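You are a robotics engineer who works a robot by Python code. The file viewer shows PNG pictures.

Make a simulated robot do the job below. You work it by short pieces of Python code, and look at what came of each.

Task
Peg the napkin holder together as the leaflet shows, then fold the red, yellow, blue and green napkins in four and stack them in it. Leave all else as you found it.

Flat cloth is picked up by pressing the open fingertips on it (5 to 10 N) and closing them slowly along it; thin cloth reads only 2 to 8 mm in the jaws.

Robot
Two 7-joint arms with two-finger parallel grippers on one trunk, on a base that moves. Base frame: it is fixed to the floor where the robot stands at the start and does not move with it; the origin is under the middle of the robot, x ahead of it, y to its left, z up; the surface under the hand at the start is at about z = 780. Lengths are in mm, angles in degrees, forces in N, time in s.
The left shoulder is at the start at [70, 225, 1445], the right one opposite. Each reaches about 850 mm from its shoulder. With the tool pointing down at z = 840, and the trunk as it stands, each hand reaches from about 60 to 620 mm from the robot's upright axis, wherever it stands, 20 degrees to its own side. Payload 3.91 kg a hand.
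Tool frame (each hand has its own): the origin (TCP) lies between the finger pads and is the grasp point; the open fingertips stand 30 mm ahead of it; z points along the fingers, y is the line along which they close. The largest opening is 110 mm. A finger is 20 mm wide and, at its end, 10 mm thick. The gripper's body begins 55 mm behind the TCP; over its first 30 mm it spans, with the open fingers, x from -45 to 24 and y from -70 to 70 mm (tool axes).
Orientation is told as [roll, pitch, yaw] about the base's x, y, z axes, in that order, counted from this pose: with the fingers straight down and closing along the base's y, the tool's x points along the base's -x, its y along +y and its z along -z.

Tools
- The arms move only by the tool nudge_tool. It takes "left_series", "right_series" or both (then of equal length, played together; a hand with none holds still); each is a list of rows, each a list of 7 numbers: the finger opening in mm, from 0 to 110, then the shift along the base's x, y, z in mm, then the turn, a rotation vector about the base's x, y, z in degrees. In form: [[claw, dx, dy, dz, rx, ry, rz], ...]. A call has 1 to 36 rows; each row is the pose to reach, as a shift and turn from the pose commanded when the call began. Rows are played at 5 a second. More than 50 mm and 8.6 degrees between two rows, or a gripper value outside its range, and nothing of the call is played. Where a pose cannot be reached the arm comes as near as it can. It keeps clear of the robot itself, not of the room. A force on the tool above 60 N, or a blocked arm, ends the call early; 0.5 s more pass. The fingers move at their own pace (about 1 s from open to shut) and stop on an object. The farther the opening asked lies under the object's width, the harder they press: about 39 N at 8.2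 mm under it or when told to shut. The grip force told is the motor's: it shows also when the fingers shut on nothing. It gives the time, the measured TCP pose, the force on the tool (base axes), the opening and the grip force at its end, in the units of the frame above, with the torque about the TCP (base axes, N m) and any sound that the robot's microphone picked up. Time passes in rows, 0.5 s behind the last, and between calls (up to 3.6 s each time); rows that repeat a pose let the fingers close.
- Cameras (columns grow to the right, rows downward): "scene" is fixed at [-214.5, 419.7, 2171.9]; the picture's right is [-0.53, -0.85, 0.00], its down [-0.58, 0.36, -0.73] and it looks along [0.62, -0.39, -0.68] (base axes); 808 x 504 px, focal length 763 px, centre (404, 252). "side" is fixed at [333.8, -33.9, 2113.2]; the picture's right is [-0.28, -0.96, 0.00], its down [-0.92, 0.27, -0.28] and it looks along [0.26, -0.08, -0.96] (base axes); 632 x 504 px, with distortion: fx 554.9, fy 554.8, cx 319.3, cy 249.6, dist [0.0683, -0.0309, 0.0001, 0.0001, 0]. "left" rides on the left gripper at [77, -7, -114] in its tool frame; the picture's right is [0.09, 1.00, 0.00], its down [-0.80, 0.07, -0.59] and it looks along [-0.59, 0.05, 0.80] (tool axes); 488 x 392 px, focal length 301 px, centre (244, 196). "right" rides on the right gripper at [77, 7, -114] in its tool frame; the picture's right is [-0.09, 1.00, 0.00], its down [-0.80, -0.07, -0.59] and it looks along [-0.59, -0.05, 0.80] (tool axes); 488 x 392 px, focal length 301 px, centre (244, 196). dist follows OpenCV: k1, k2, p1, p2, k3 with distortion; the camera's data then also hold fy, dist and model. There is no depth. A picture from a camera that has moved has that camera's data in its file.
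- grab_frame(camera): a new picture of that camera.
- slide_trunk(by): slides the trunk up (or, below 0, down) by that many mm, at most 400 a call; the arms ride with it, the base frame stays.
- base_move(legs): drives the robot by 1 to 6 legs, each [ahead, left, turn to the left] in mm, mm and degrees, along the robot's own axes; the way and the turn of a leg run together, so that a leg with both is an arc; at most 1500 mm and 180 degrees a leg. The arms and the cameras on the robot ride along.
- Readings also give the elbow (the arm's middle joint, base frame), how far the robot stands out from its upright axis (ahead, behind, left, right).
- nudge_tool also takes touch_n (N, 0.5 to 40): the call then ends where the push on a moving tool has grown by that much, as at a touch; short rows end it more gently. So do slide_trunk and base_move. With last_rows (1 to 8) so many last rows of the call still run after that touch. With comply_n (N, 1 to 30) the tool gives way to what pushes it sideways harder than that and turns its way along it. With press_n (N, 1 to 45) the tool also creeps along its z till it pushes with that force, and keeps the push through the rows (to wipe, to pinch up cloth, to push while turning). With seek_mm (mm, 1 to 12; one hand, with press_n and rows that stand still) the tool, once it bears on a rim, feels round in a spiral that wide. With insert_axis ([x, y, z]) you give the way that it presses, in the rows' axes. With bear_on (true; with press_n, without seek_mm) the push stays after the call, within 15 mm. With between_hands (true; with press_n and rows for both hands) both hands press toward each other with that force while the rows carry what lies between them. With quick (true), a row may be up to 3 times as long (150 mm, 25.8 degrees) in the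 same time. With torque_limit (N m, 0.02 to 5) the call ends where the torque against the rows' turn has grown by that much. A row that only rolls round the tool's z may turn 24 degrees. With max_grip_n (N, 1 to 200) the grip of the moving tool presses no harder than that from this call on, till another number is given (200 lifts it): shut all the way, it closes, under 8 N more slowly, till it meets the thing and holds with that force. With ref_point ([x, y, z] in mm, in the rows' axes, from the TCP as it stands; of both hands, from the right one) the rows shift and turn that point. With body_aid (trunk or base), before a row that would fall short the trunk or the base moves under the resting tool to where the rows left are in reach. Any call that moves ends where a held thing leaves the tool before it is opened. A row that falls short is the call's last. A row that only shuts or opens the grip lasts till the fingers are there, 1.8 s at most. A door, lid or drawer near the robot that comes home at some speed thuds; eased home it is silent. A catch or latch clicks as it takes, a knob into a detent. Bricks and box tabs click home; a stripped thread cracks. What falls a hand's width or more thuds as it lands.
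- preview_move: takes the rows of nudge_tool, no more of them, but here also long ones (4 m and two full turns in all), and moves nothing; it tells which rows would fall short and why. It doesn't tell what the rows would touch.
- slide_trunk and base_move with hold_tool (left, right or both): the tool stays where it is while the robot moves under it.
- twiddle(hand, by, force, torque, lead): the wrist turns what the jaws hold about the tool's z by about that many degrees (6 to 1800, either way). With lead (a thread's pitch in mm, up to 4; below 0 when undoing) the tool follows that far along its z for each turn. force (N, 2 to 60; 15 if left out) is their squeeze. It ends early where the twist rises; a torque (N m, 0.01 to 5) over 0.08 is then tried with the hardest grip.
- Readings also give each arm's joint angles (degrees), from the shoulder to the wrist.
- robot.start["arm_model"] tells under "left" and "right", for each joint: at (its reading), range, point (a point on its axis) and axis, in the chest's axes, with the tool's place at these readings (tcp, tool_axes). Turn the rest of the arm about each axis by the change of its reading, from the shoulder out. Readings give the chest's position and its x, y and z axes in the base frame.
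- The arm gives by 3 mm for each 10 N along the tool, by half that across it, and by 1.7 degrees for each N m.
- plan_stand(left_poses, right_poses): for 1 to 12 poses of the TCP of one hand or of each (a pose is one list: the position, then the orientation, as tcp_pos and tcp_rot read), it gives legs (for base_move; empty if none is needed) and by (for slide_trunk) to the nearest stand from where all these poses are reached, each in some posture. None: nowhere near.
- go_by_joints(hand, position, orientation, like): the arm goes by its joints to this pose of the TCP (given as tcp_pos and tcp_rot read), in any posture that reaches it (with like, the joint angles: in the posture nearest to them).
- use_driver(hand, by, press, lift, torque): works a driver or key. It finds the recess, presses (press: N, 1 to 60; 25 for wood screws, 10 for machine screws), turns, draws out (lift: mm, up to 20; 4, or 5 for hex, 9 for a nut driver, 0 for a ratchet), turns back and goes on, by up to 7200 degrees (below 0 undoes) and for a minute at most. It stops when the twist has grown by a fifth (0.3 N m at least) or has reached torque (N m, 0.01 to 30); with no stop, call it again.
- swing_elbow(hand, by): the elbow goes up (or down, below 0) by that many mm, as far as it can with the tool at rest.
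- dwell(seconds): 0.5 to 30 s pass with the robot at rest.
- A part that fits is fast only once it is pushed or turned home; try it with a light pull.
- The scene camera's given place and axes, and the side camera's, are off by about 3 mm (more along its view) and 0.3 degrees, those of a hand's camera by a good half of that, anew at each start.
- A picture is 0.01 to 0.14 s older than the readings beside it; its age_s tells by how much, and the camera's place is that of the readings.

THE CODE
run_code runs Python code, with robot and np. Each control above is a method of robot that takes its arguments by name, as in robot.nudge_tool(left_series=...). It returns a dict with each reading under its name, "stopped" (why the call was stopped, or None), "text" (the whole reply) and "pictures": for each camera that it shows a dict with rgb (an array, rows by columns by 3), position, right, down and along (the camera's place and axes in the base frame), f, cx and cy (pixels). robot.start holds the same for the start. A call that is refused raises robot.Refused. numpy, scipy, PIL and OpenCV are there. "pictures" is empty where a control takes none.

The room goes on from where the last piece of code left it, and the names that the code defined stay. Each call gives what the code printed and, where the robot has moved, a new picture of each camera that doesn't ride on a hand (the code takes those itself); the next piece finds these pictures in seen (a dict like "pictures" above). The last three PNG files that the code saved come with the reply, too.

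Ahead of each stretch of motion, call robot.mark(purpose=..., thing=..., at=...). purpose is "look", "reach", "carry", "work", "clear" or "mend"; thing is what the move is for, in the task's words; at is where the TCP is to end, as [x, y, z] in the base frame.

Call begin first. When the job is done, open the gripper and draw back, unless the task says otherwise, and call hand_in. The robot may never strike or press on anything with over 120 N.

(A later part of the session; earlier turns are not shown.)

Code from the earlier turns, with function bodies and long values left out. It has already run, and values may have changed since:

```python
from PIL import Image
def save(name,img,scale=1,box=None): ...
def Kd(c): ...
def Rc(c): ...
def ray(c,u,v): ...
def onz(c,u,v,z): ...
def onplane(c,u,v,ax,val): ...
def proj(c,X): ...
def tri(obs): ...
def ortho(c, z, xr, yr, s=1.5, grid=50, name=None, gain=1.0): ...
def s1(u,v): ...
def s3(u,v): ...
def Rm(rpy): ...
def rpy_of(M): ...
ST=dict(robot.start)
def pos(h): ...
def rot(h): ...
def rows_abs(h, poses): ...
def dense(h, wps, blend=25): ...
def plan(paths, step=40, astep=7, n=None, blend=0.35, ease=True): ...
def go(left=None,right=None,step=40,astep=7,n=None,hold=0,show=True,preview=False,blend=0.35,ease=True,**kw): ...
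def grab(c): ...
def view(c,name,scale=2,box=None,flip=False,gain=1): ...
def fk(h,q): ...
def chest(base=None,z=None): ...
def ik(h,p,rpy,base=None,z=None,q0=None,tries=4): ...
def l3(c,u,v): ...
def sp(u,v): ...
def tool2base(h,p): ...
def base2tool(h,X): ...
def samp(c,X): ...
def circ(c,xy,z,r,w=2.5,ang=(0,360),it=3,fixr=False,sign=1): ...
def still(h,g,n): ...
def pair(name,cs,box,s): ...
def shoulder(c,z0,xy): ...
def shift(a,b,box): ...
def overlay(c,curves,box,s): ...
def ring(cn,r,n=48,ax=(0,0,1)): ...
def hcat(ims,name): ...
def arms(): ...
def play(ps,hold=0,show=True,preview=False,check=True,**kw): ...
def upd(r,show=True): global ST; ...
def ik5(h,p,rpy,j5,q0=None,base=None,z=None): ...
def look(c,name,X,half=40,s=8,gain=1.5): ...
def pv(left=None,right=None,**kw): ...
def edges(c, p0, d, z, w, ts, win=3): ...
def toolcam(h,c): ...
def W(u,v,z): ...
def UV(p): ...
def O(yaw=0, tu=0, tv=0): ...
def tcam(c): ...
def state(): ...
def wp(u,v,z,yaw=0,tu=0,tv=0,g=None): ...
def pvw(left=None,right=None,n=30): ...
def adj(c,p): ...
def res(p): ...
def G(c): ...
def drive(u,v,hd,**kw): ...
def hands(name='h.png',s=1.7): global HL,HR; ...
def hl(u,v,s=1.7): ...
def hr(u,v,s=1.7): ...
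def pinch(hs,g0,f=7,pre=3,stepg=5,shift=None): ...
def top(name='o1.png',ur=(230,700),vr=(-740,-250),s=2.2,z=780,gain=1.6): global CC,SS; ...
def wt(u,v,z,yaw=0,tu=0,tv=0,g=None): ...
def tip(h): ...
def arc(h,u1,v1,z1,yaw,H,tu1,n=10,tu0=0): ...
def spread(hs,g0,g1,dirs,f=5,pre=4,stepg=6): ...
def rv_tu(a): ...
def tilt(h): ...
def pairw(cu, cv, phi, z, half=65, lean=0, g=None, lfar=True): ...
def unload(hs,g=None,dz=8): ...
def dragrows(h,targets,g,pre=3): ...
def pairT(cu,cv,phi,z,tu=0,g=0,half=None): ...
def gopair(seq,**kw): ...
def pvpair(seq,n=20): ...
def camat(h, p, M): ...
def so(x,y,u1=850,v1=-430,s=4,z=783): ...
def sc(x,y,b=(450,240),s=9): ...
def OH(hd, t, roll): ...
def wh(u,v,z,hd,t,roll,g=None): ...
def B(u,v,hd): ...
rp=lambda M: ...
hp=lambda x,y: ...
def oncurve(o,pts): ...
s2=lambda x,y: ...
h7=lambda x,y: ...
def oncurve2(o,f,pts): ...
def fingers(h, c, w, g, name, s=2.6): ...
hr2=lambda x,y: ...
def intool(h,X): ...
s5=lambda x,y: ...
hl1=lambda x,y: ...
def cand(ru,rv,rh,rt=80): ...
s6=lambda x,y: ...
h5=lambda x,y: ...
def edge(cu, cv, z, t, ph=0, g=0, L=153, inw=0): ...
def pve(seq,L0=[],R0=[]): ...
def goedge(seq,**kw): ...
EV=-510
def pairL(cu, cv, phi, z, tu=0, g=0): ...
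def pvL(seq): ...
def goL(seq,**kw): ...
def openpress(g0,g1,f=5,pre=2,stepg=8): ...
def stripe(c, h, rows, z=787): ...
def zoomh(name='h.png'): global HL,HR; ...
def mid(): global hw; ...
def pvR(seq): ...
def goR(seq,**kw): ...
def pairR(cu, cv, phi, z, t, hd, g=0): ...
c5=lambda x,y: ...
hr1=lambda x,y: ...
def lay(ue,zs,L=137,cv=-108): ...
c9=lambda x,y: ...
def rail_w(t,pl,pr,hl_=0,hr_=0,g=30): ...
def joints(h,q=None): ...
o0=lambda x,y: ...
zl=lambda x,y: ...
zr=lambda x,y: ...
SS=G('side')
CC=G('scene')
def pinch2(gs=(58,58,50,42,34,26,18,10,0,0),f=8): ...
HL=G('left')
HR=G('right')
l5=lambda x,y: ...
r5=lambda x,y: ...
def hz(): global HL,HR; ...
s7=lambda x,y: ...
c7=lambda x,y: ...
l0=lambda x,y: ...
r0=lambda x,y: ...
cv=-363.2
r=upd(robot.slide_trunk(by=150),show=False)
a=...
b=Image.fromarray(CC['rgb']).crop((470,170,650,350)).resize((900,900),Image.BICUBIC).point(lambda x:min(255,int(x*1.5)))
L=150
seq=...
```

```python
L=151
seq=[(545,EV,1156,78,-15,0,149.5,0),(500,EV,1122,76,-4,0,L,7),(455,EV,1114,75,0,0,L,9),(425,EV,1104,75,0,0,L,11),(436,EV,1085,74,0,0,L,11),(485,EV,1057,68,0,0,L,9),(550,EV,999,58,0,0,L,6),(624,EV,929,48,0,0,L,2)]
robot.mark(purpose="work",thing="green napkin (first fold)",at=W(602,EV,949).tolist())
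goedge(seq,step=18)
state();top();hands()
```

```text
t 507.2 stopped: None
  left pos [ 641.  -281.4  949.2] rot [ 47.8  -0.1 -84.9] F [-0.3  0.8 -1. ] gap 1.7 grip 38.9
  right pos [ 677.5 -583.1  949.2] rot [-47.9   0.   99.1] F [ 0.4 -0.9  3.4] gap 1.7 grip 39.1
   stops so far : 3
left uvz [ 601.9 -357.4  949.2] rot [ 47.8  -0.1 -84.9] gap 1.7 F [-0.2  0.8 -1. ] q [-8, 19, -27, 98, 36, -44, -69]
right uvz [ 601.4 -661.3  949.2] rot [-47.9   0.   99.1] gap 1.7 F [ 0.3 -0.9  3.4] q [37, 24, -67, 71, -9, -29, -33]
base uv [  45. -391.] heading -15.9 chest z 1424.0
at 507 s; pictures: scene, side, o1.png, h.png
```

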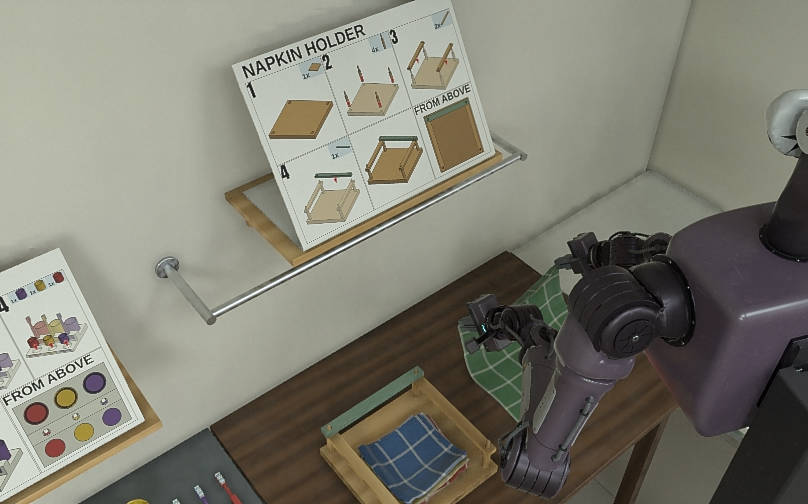

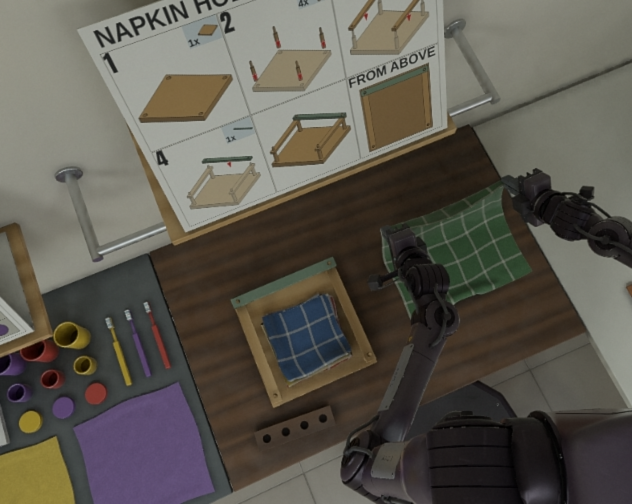

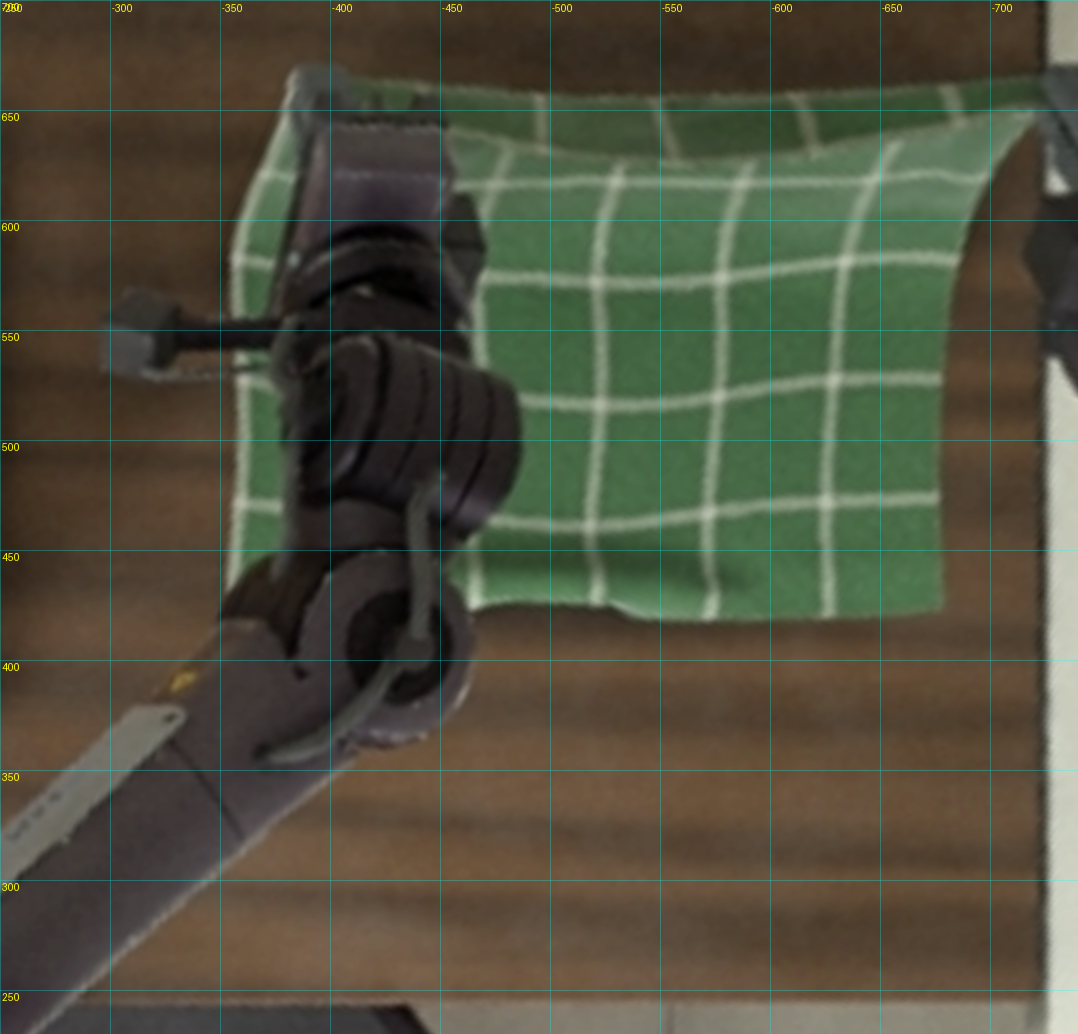

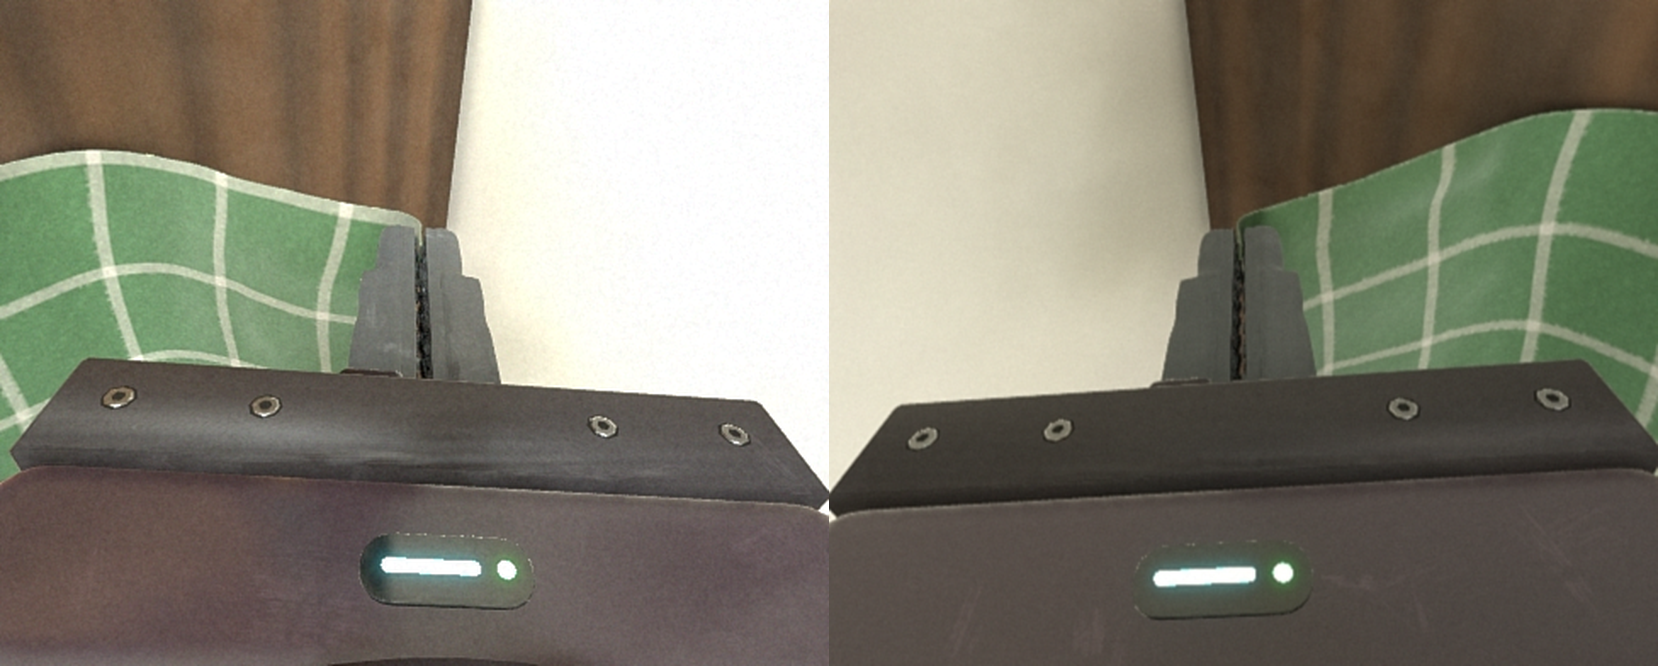

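```python
goedge([(662,-513,919,48,0,0,L,1)],step=14)
state();top()
```

```text
t 508.5 stopped: None
  left pos [ 678.3 -281.1  939.1] rot [ 48.2   0.4 -84. ] F [-0.9  0.4 -0.2] gap 1.7 grip 38.8
  right pos [ 715.5 -581.5  938.6] rot [-47.9   0.   98.1] F [ 1.1 -1.   3. ] gap 1.7 grip 39.1
   stops so far : 3
left uvz [ 639.  -361.7  939.1] rot [ 48.2   0.4 -84. ] gap 1.7 F [-0.8  0.5 -0.2] q [-2, 17, -25, 90, 32, -44, -67]
right uvz [ 639.3 -664.4  938.6] rot [-47.9   0.   98.1] gap 1.7 F [ 1.  -1.1  3. ] q [40, 16, -66, 58, -9, -25, -34]
base uv [  45. -391.] heading -15.9 chest z 1424.0
at 509 s; pictures: scene, side, o1.png
```

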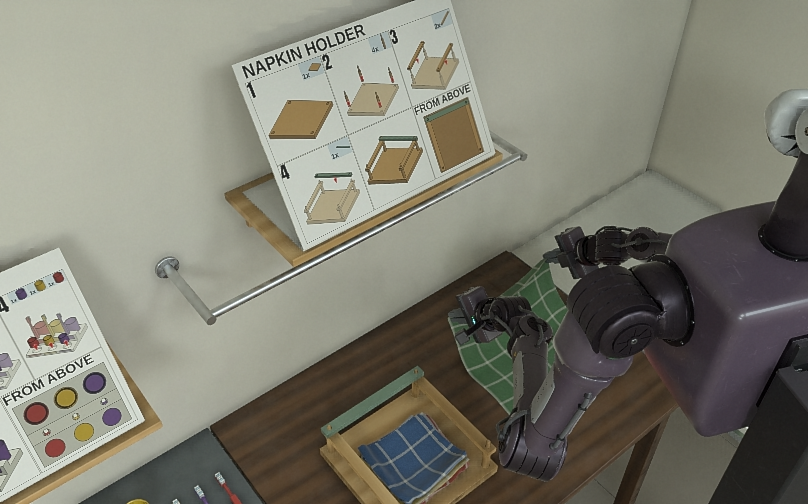

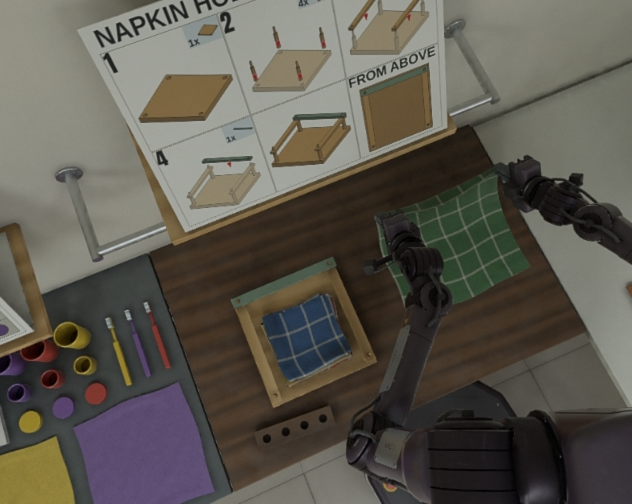

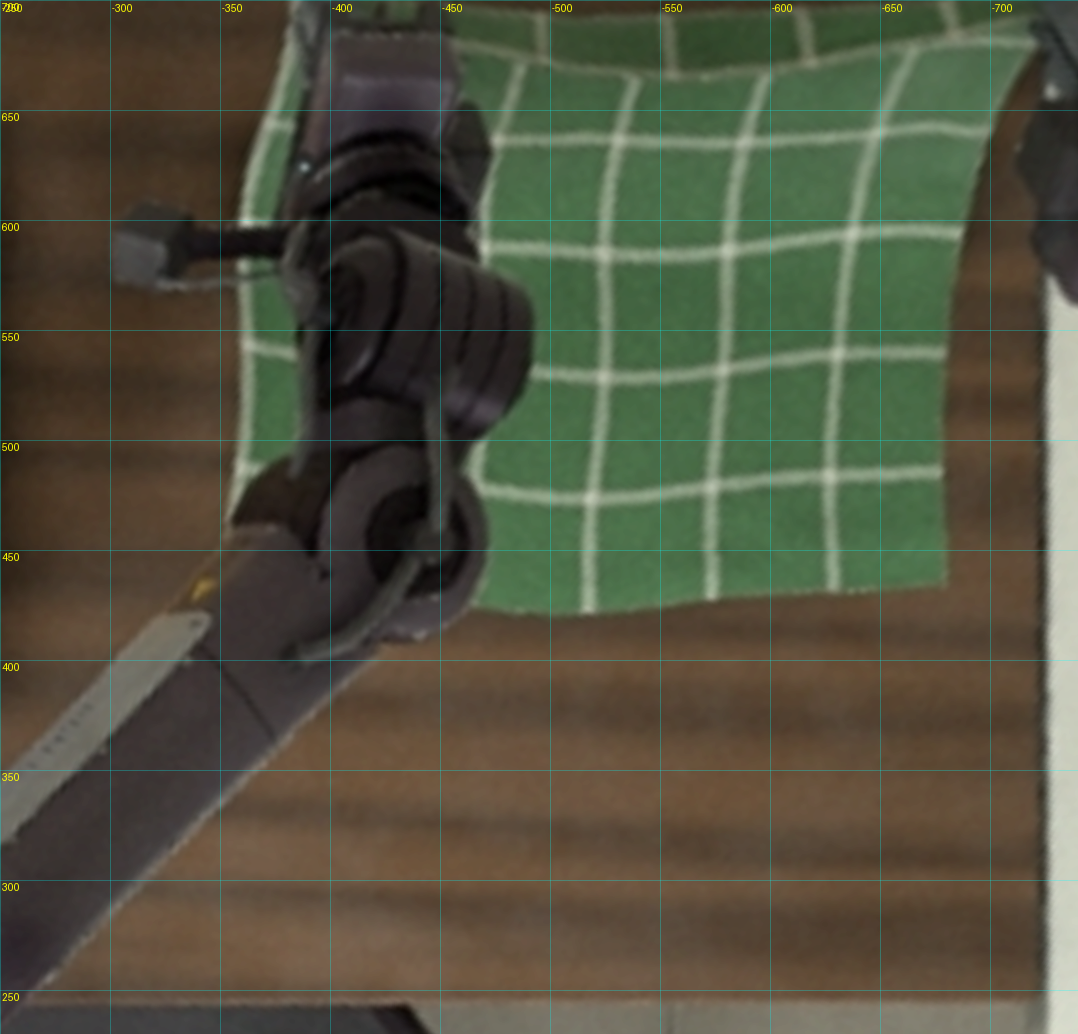

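```python
Image.fromarray(CC['rgb']).crop((440,330,570,440)).resize((1170,990),Image.BICUBIC).point(lambda x:min(255,int(x*1.6))).save('o1.png')
for p in[(437,-351),(487,-357)]:print(p,proj(CC,[*p,781]),(np.array(proj(CC,[*p,781]))-[440,330])*9)
FV=-515.5
seq=[(636,-514,908,50,0,0,152,0),(624,FV,880,50,0,0,152.5,0),(569,FV,872,50,0,0,153,0),(514,FV,845,49,0,0,153,0),(474,FV,816,47,0,0,153,0),(445,FV,797,46,0,0,153,0)]
print(pve(seq))
```

```text
(437, -351) [514.74560205 421.23661712] [672.71041849 821.12955411]
(487, -357) [500.61869064 404.82615401] [545.56821577 673.43538611]
every row is in reach
at 509 s; pictures: scene, side, o1.png
```

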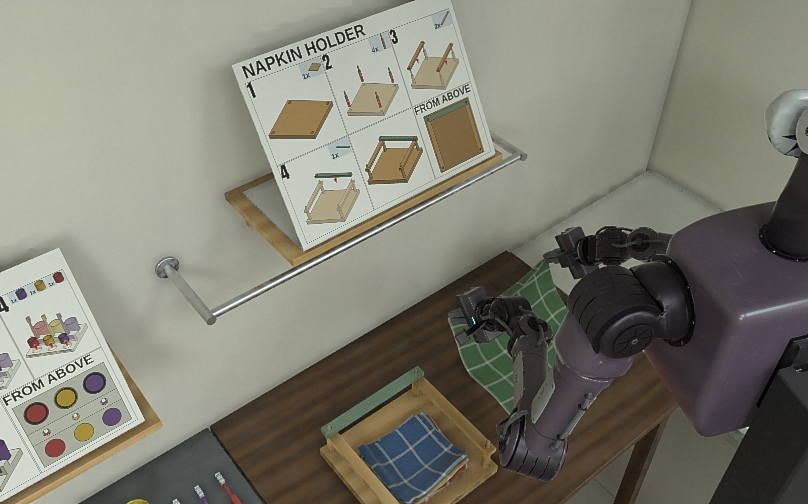

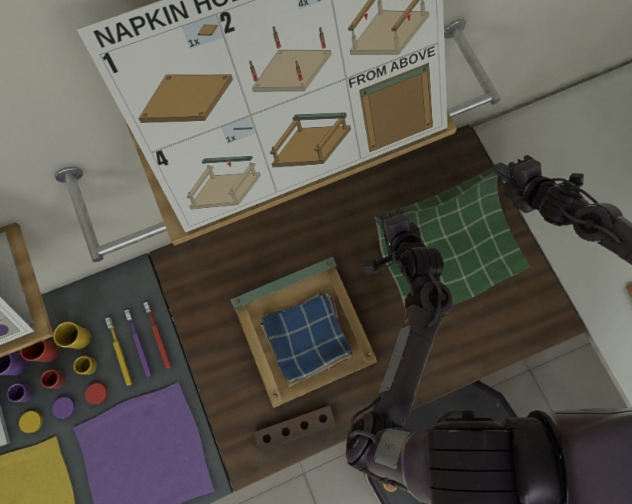

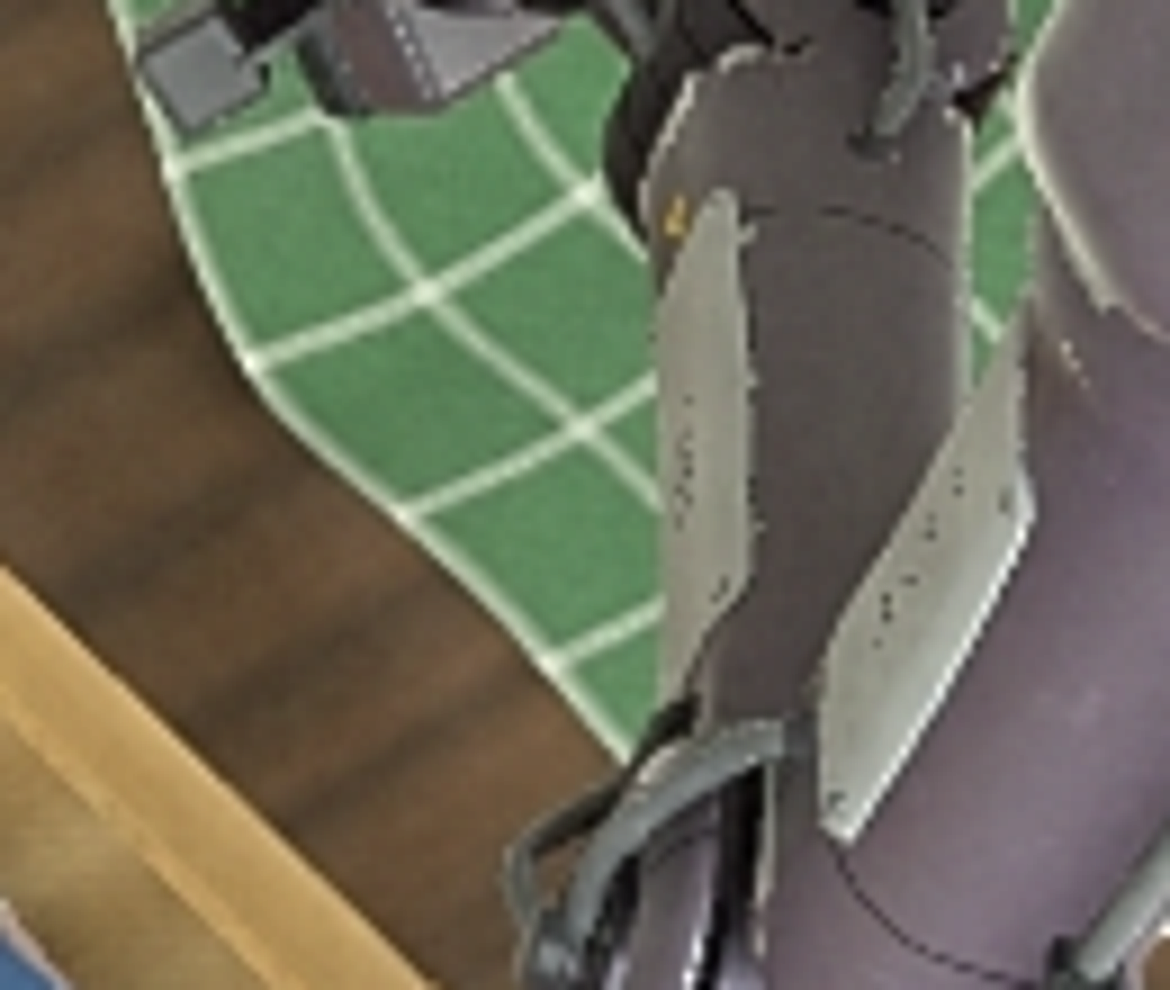

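```python
robot.mark(purpose="work",thing="green napkin (first fold)",at=W(424,FV,818).tolist())
goedge(seq[:5],step=17)
state();top();hands()
```

```text
t 513.0 stopped: None
  left pos [ 492.4 -305.3  836.5] rot [ 47.2  -0.3 -83.3] F [ 0.   0.1 -0.5] gap 1.7 grip 39.2
  right pos [ 530.2 -608.4  836.9] rot [-47.5   0.1  97. ] F [ 2.1 -1.3  2.2] gap 1.7 grip 38.9
   stops so far : 3
left uvz [ 451.5 -363.   836.5] rot [ 47.2  -0.3 -83.3] gap 1.7 F [ 0.   0.1 -0.5] q [-20, 12, -38, 85, 49, -25, -64]
right uvz [ 452.1 -668.5  836.9] rot [-47.5   0.1  97. ] gap 1.7 F [ 1.9 -1.5  2.2] q [21, 33, -76, 76, 13, -22, -38]
base uv [  45. -391.] heading -15.9 chest z 1424.5
at 513 s; pictures: scene, side, o1.png, h.png
```

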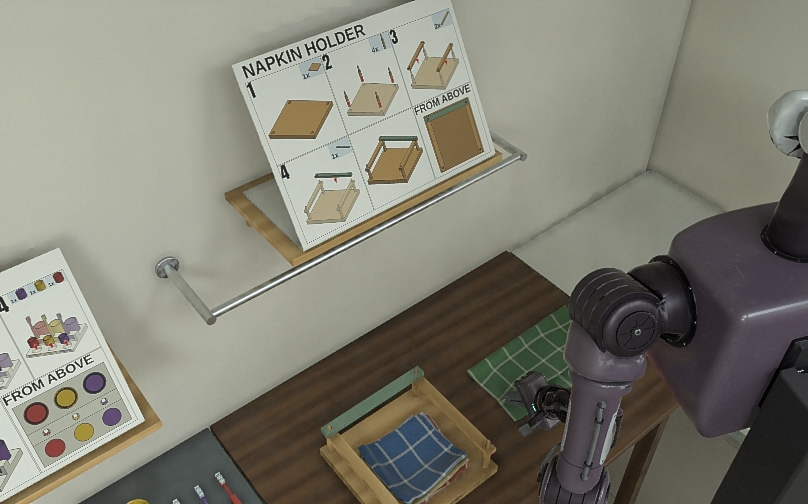

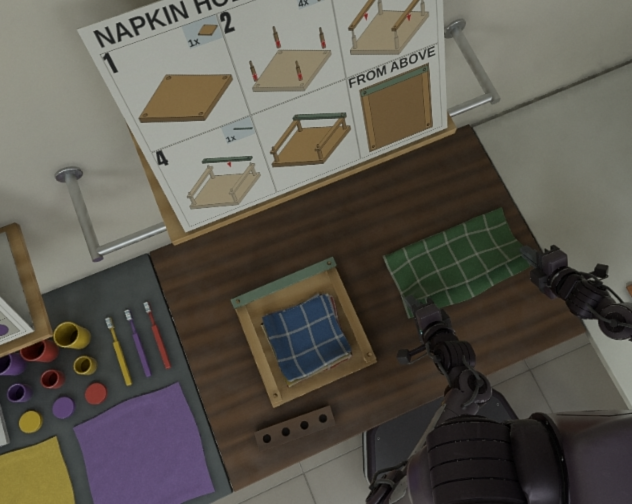

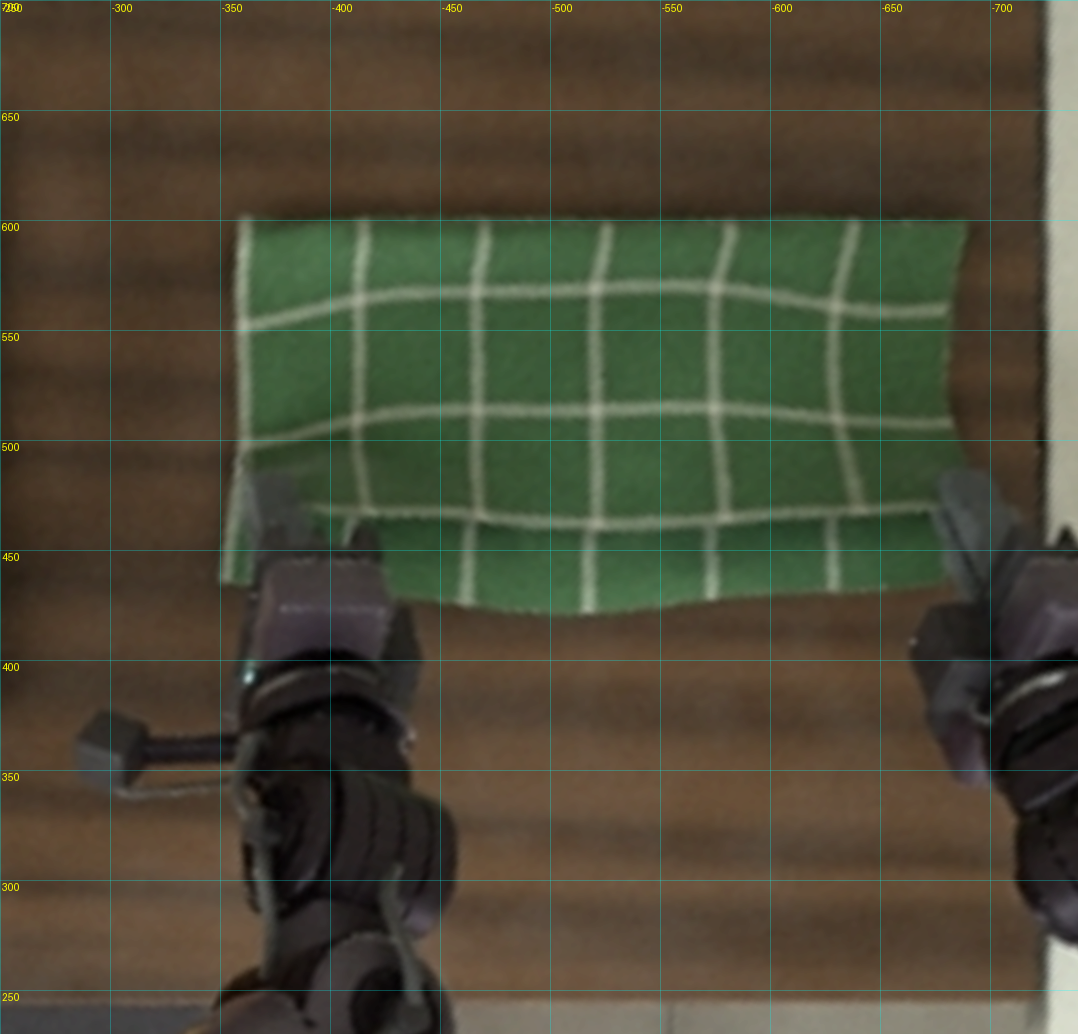

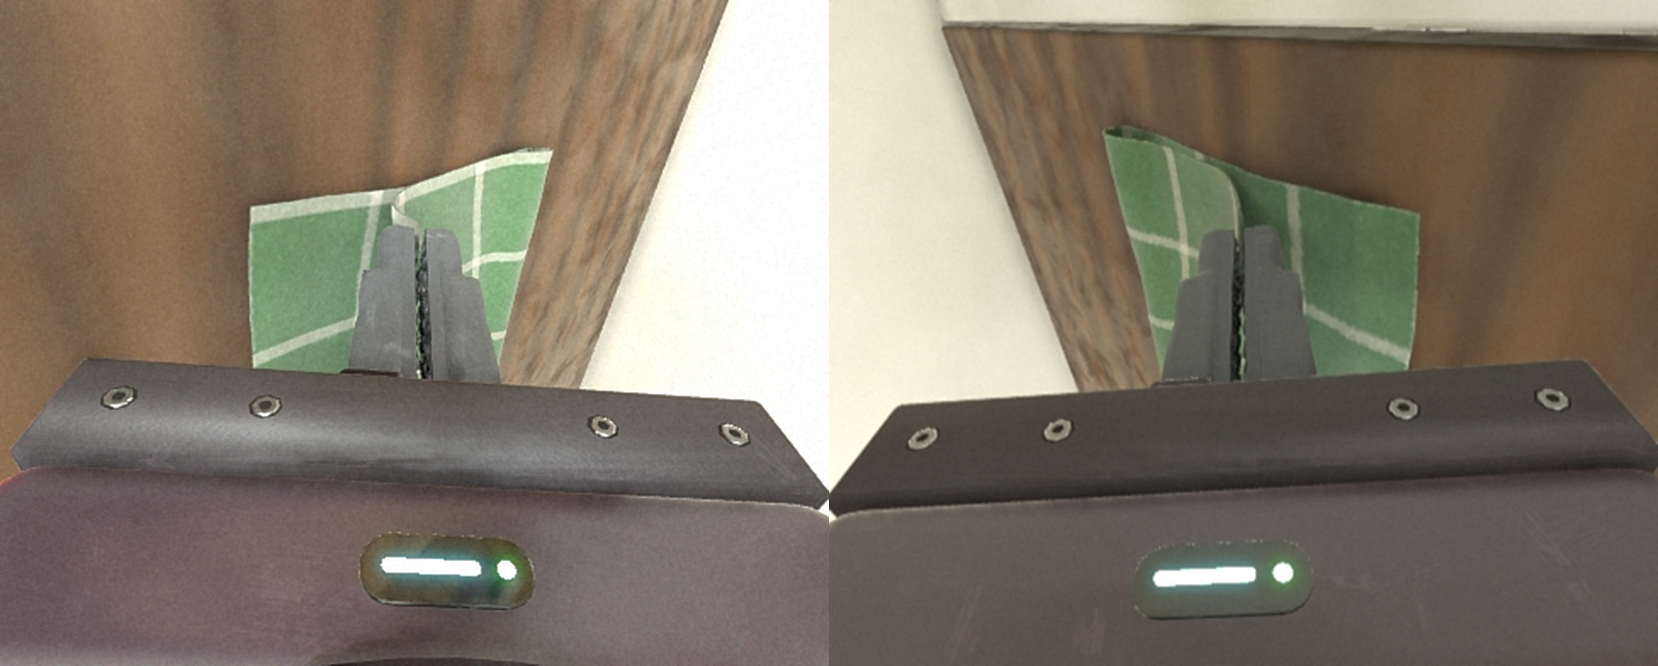

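```python
print(onz(*hl1(251,207),781),onz(*hr1(1420,213),781))
FV=-514.5
goedge([(455,FV,805,46,0,0,153,0),(442,FV,797,46,0,0,153,0)],step=14)
state();top();hands()
```

```text
[ 438.09767068 -349.37949738  781.        ] [ 435.4677426  -681.52420129  781.        ]
t 514.8 stopped: None
  left pos [ 461.7 -306.4  817.8] rot [ 46.1   0.1 -82.8] F [-0.4  1.3  0.6] gap 1.7 grip 39.1
  right pos [ 498. -611.  818.] rot [-45.9   0.   97. ] F [ 0.5 -1.5  2. ] gap 1.7 grip 38.9
   stops so far : 3
left uvz [ 420.9 -360.4  817.8] rot [ 46.1   0.1 -82.8] gap 1.7 F [-0.2  1.3  0.6] q [-21, 11, -40, 82, 50, -22, -63]
right uvz [ 419.8 -667.1  818. ] rot [-45.9   0.   97. ] gap 1.7 F [ 0.3 -1.5  2. ] q [18, 34, -77, 76, 15, -21, -38]
base uv [  45. -391.] heading -15.9 chest z 1424.5
at 515 s; pictures: scene, side, o1.png, h.png
```

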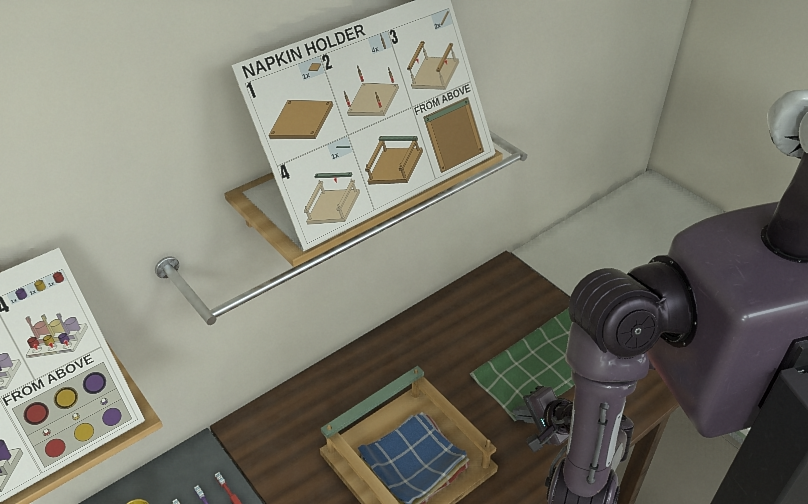

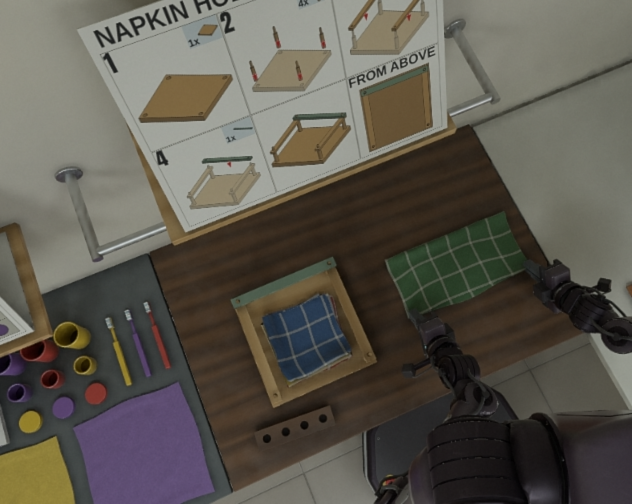

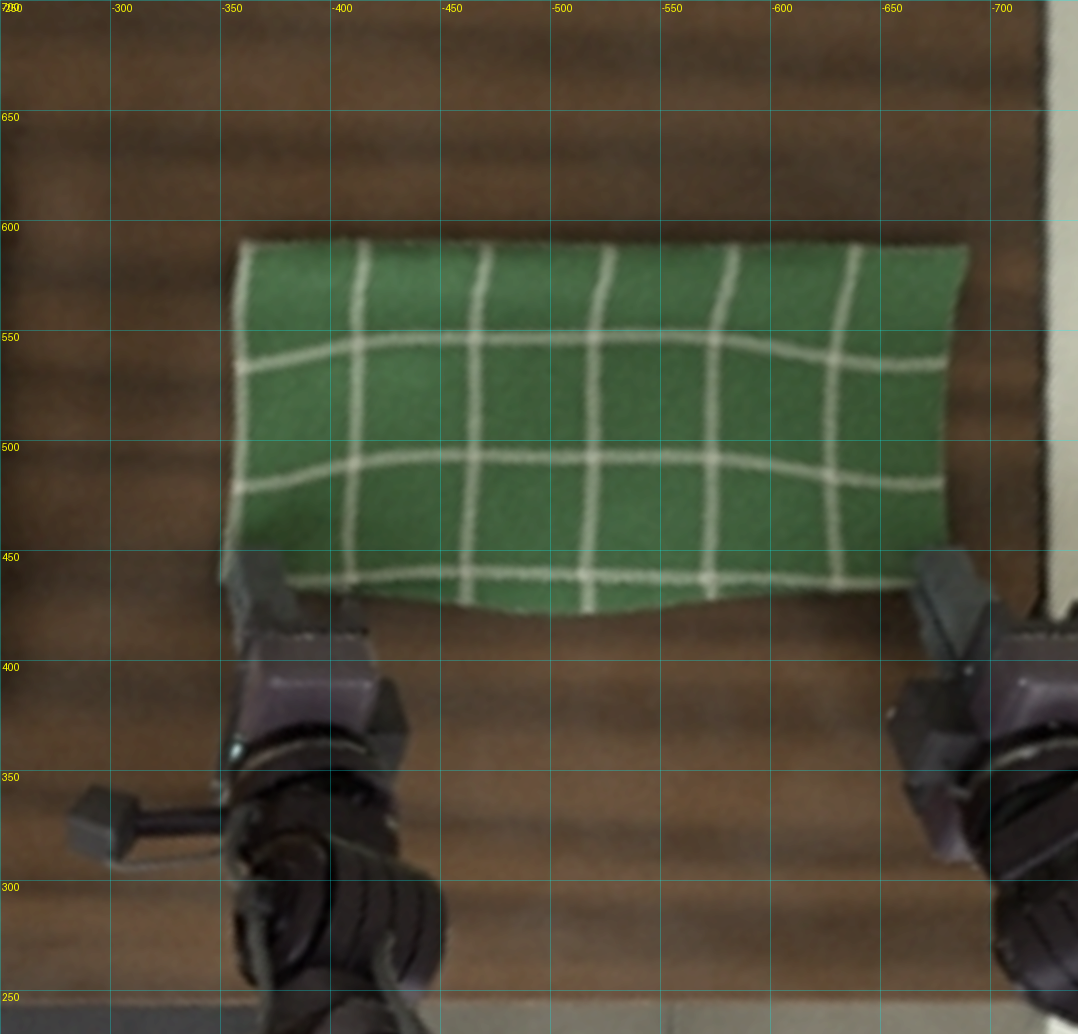

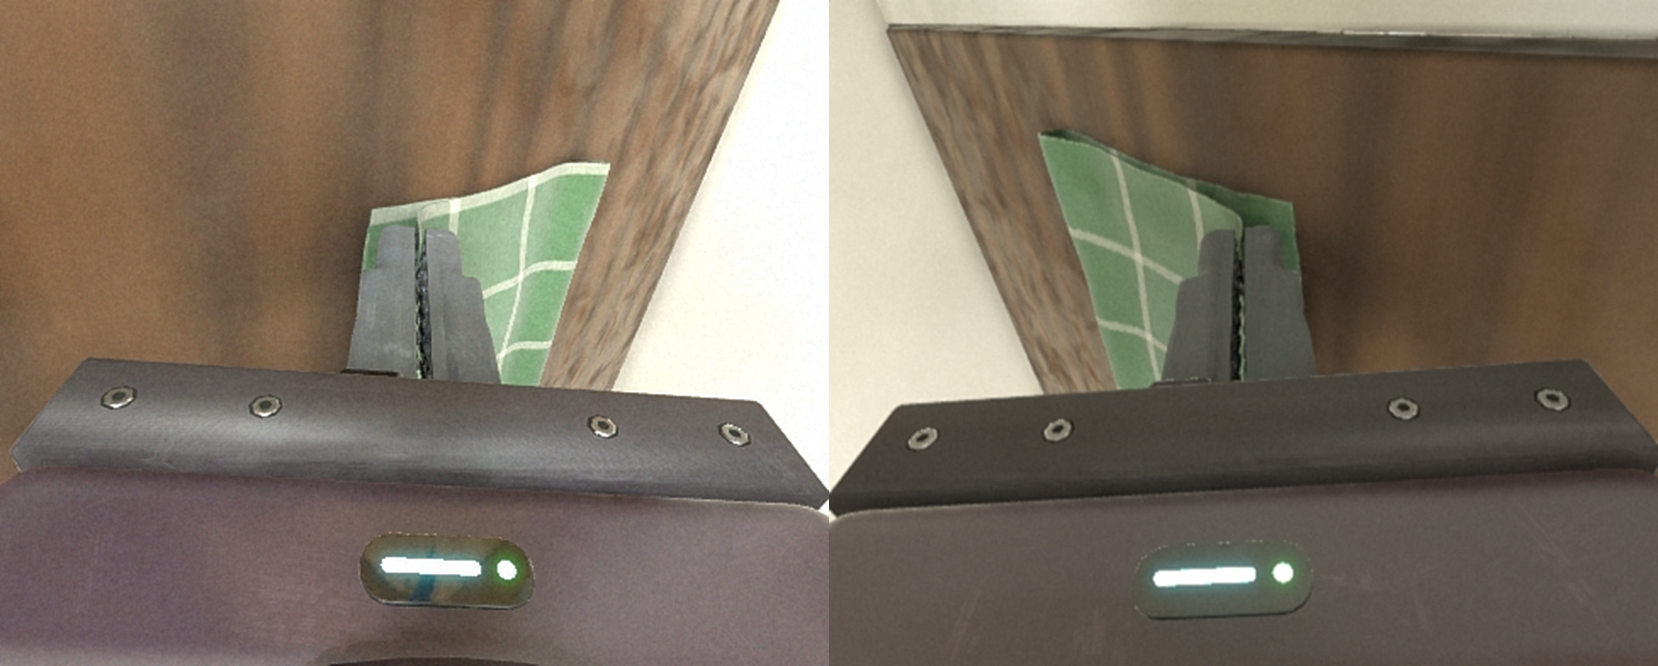

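```python
robot.mark(purpose="clear",thing="green napkin",at=W(393,FV,885).tolist())
goedge([(442,FV,799,46,0,13,153,0)],n=2)
goedge([(412,FV,815,46,0,18,153,0),(412,FV,860,35,0,34,153,0)],step=22)
top()
hw=63
pl,pr=pairL(510.5,-515,-1,845,0,58)
print(pvw([wt(530,-405,890,-137,12,0,50),pl],[wt(430,-605,885,44,15,0,50),pr],36))
```

```text
t 515.8 stopped: None
  left pos [ 461.3 -307.8  819.9] rot [ 45.8  -0.2 -82.8] F [-0.2  1.3  0.1] gap 12.7 grip 0.2
  right pos [ 498.5 -611.4  819.6] rot [-45.9   0.   97. ] F [ 0.8 -2.5  1.5] gap 12.7 grip 0.1
   stops so far : 3
t 517.4 stopped: None
  left pos [ 435.6 -310.8  884.8] rot [ 35.1  -0.1 -83.4] F [ 0.   1.3 -0.6] gap 33.7 grip 0.0
  right pos [ 473.5 -615.   885.1] rot [-35.   -0.1  96.5] F [ 3.4 -1.1  1.3] gap 33.7 grip 0.0
   stops so far : 3
every row is in reach
at 517 s; pictures: scene, side, o1.png
```

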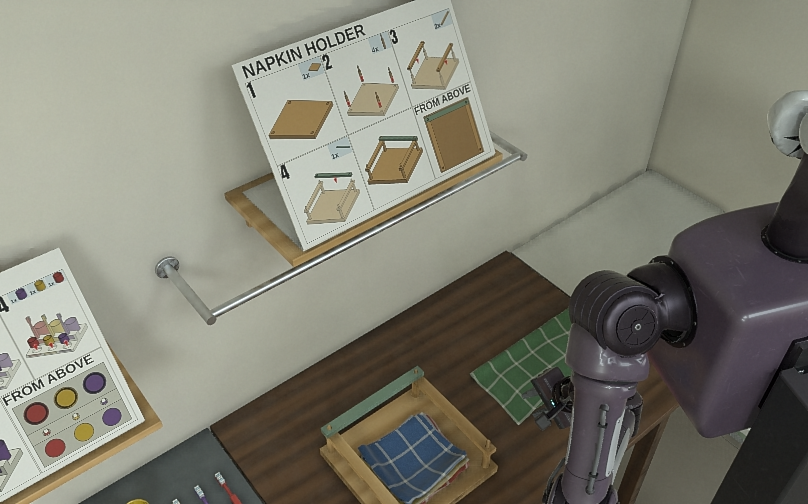

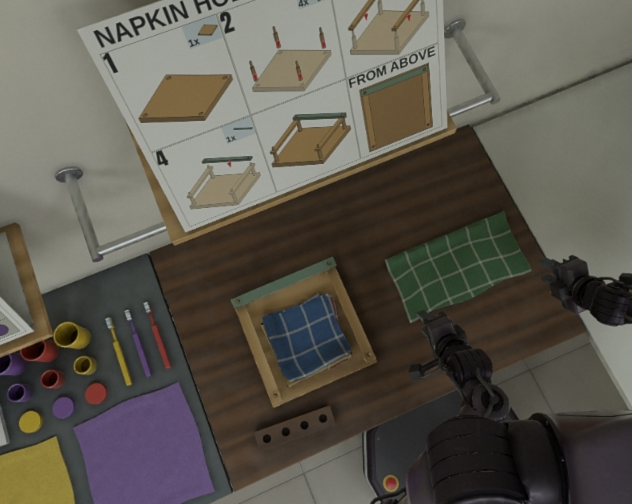

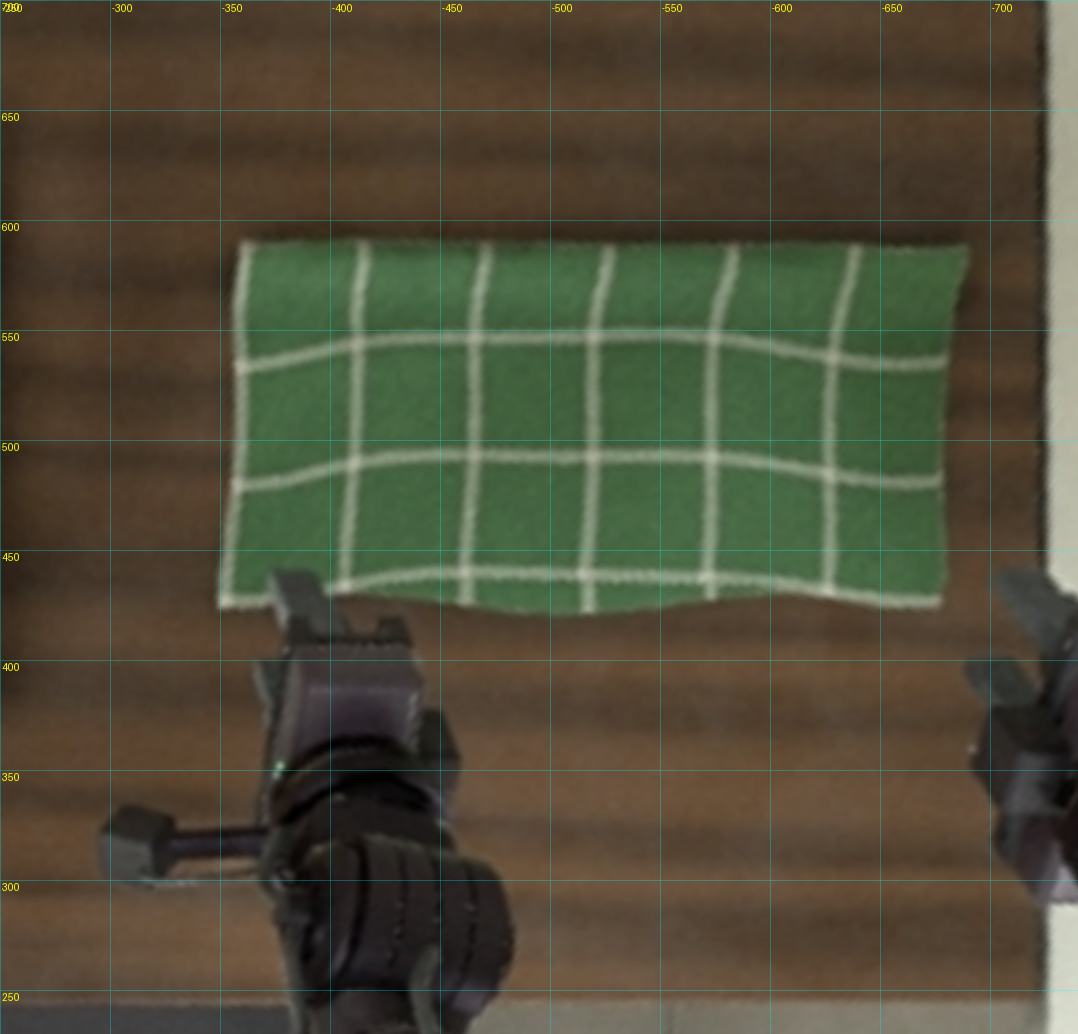

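```python
pl,pr=pairL(510.5,-515.6,-1.4,880,0,58)
robot.mark(purpose="reach",thing="green napkin (second fold)",at=W(447,-514,875).tolist())
go([wt(530,-405,895,-137,12,0,50),pl],[wt(430,-605,890,44,15,0,50),pr],step=36,astep=7.5)
r=upd(robot.slide_trunk(by=1390-ST['chest position'][2]),show=False);print(r['stopped'])
state();hands()
print(tip('left'),tip('right'))
```

```text
t 521.9 stopped: None
  left pos [ 632.7 -443.2  908.7] rot [  -0.2    0.  -174.2] F [-0.9  1.2  0.1] gap 58.8 grip 0.1
  right pos [ 507.  -455.9  909.2] rot [0.  0.1 5.9] F [-1.  -0.1 -1.1] gap 57.1 grip 0.1
   stops so far : 3
   stops so far : 3
None
left uvz [ 573.2 -517.3  875.9] rot [-1.000e-01  0.000e+00 -1.742e+02] gap 58.8 F [-0.6  0.4 -0.1] q [22, -4, -15, 62, -13, -84, -129]
right uvz [ 446.8 -514.1  875.8] rot [0.  0.  5.9] gap 57.1 F [-0.4  0.7  0.9] q [11, -6, -33, 75, -26, -87, 38]
base uv [  45. -391.] heading -15.9 chest z 1390.7
[ 573.22902364 -517.26254953  845.90004569] [ 446.77956062 -514.08061062  845.8       ]
at 523 s; pictures: scene, side, h.png
```

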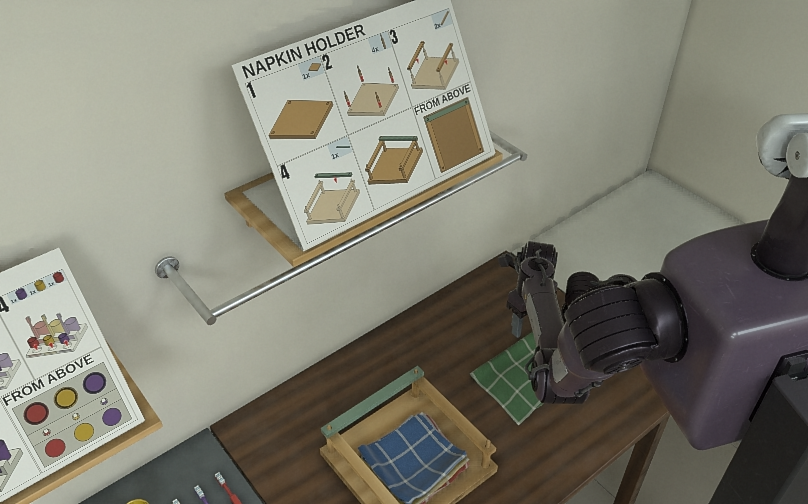

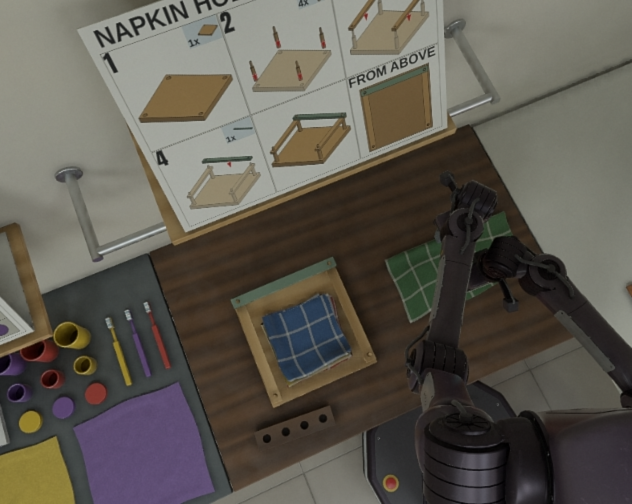

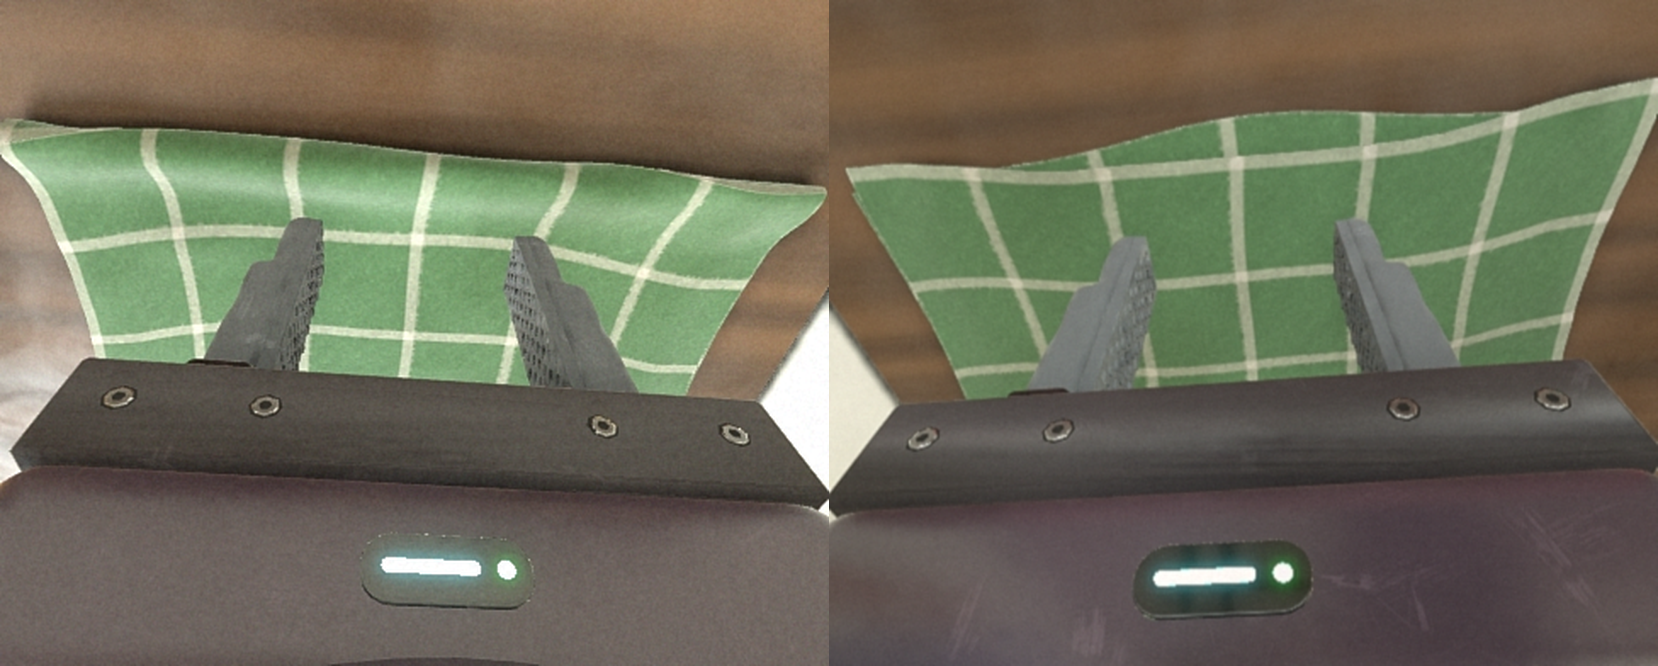

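```python
print('L',stripe(HL,'left',[96,104,112],793),stripe(HL,'left',[124,132,150,170],785))
print('R',stripe(HR,'right',[76,84,102,110,125,140],783))
print('crease',onz(*hl1(434,154),790),onz(*hl1(434,154),795))
print('hems',onz(*hr1(1227,118),781),onz(*hr1(1234,157),783))
print('left cam edges',onz(*hl1(60,246),784),onz(*hl1(745,284),784))
print('right cam edges',onz(*hr1(914,287),784),onz(*hr1(1610,217),784),onz(*hr1(846,169),783),onz(*hr1(1657,78),783))
print('stripe at those rows',onz(*hl1(421,239),784),onz(*hr1(1241,277),784))
```

```text
L [[585.7, -522.8], [580.3, -522.5], [574.8, -521.7]] [[562.7, -520.7], [556.4, -520.1], [541.6, -519.2], [523.7, -519.1]]
R [[423.9, -518.1], [429.1, -517.9], [441.6, -516.4], [447.2, -517.1], [458.4, -518.3], [470.3, -519.2]]
crease [ 588.57299866 -523.1488825   790.        ] [ 590.09659778 -522.86970282  795.        ]
hems [ 419.94980988 -517.86637892  781.        ] [ 434.47754104 -516.84767808  783.        ]
left cam edges [ 535.09767103 -361.06992002  784.        ] [ 536.99895849 -673.58998351  784.        ]
right cam edges [ 477.9908217  -673.09336507  784.        ] [ 476.80668693 -359.7410574   784.        ] [ 422.30125618 -674.06508906  783.        ] [ 422.65405108 -359.01170042  783.        ]
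stripe at those rows [ 549.52431965 -521.09668535  784.        ] [ 489.15127869 -520.12098311  784.        ]
at 523 s; pictures: none, as the robot has not moved
```

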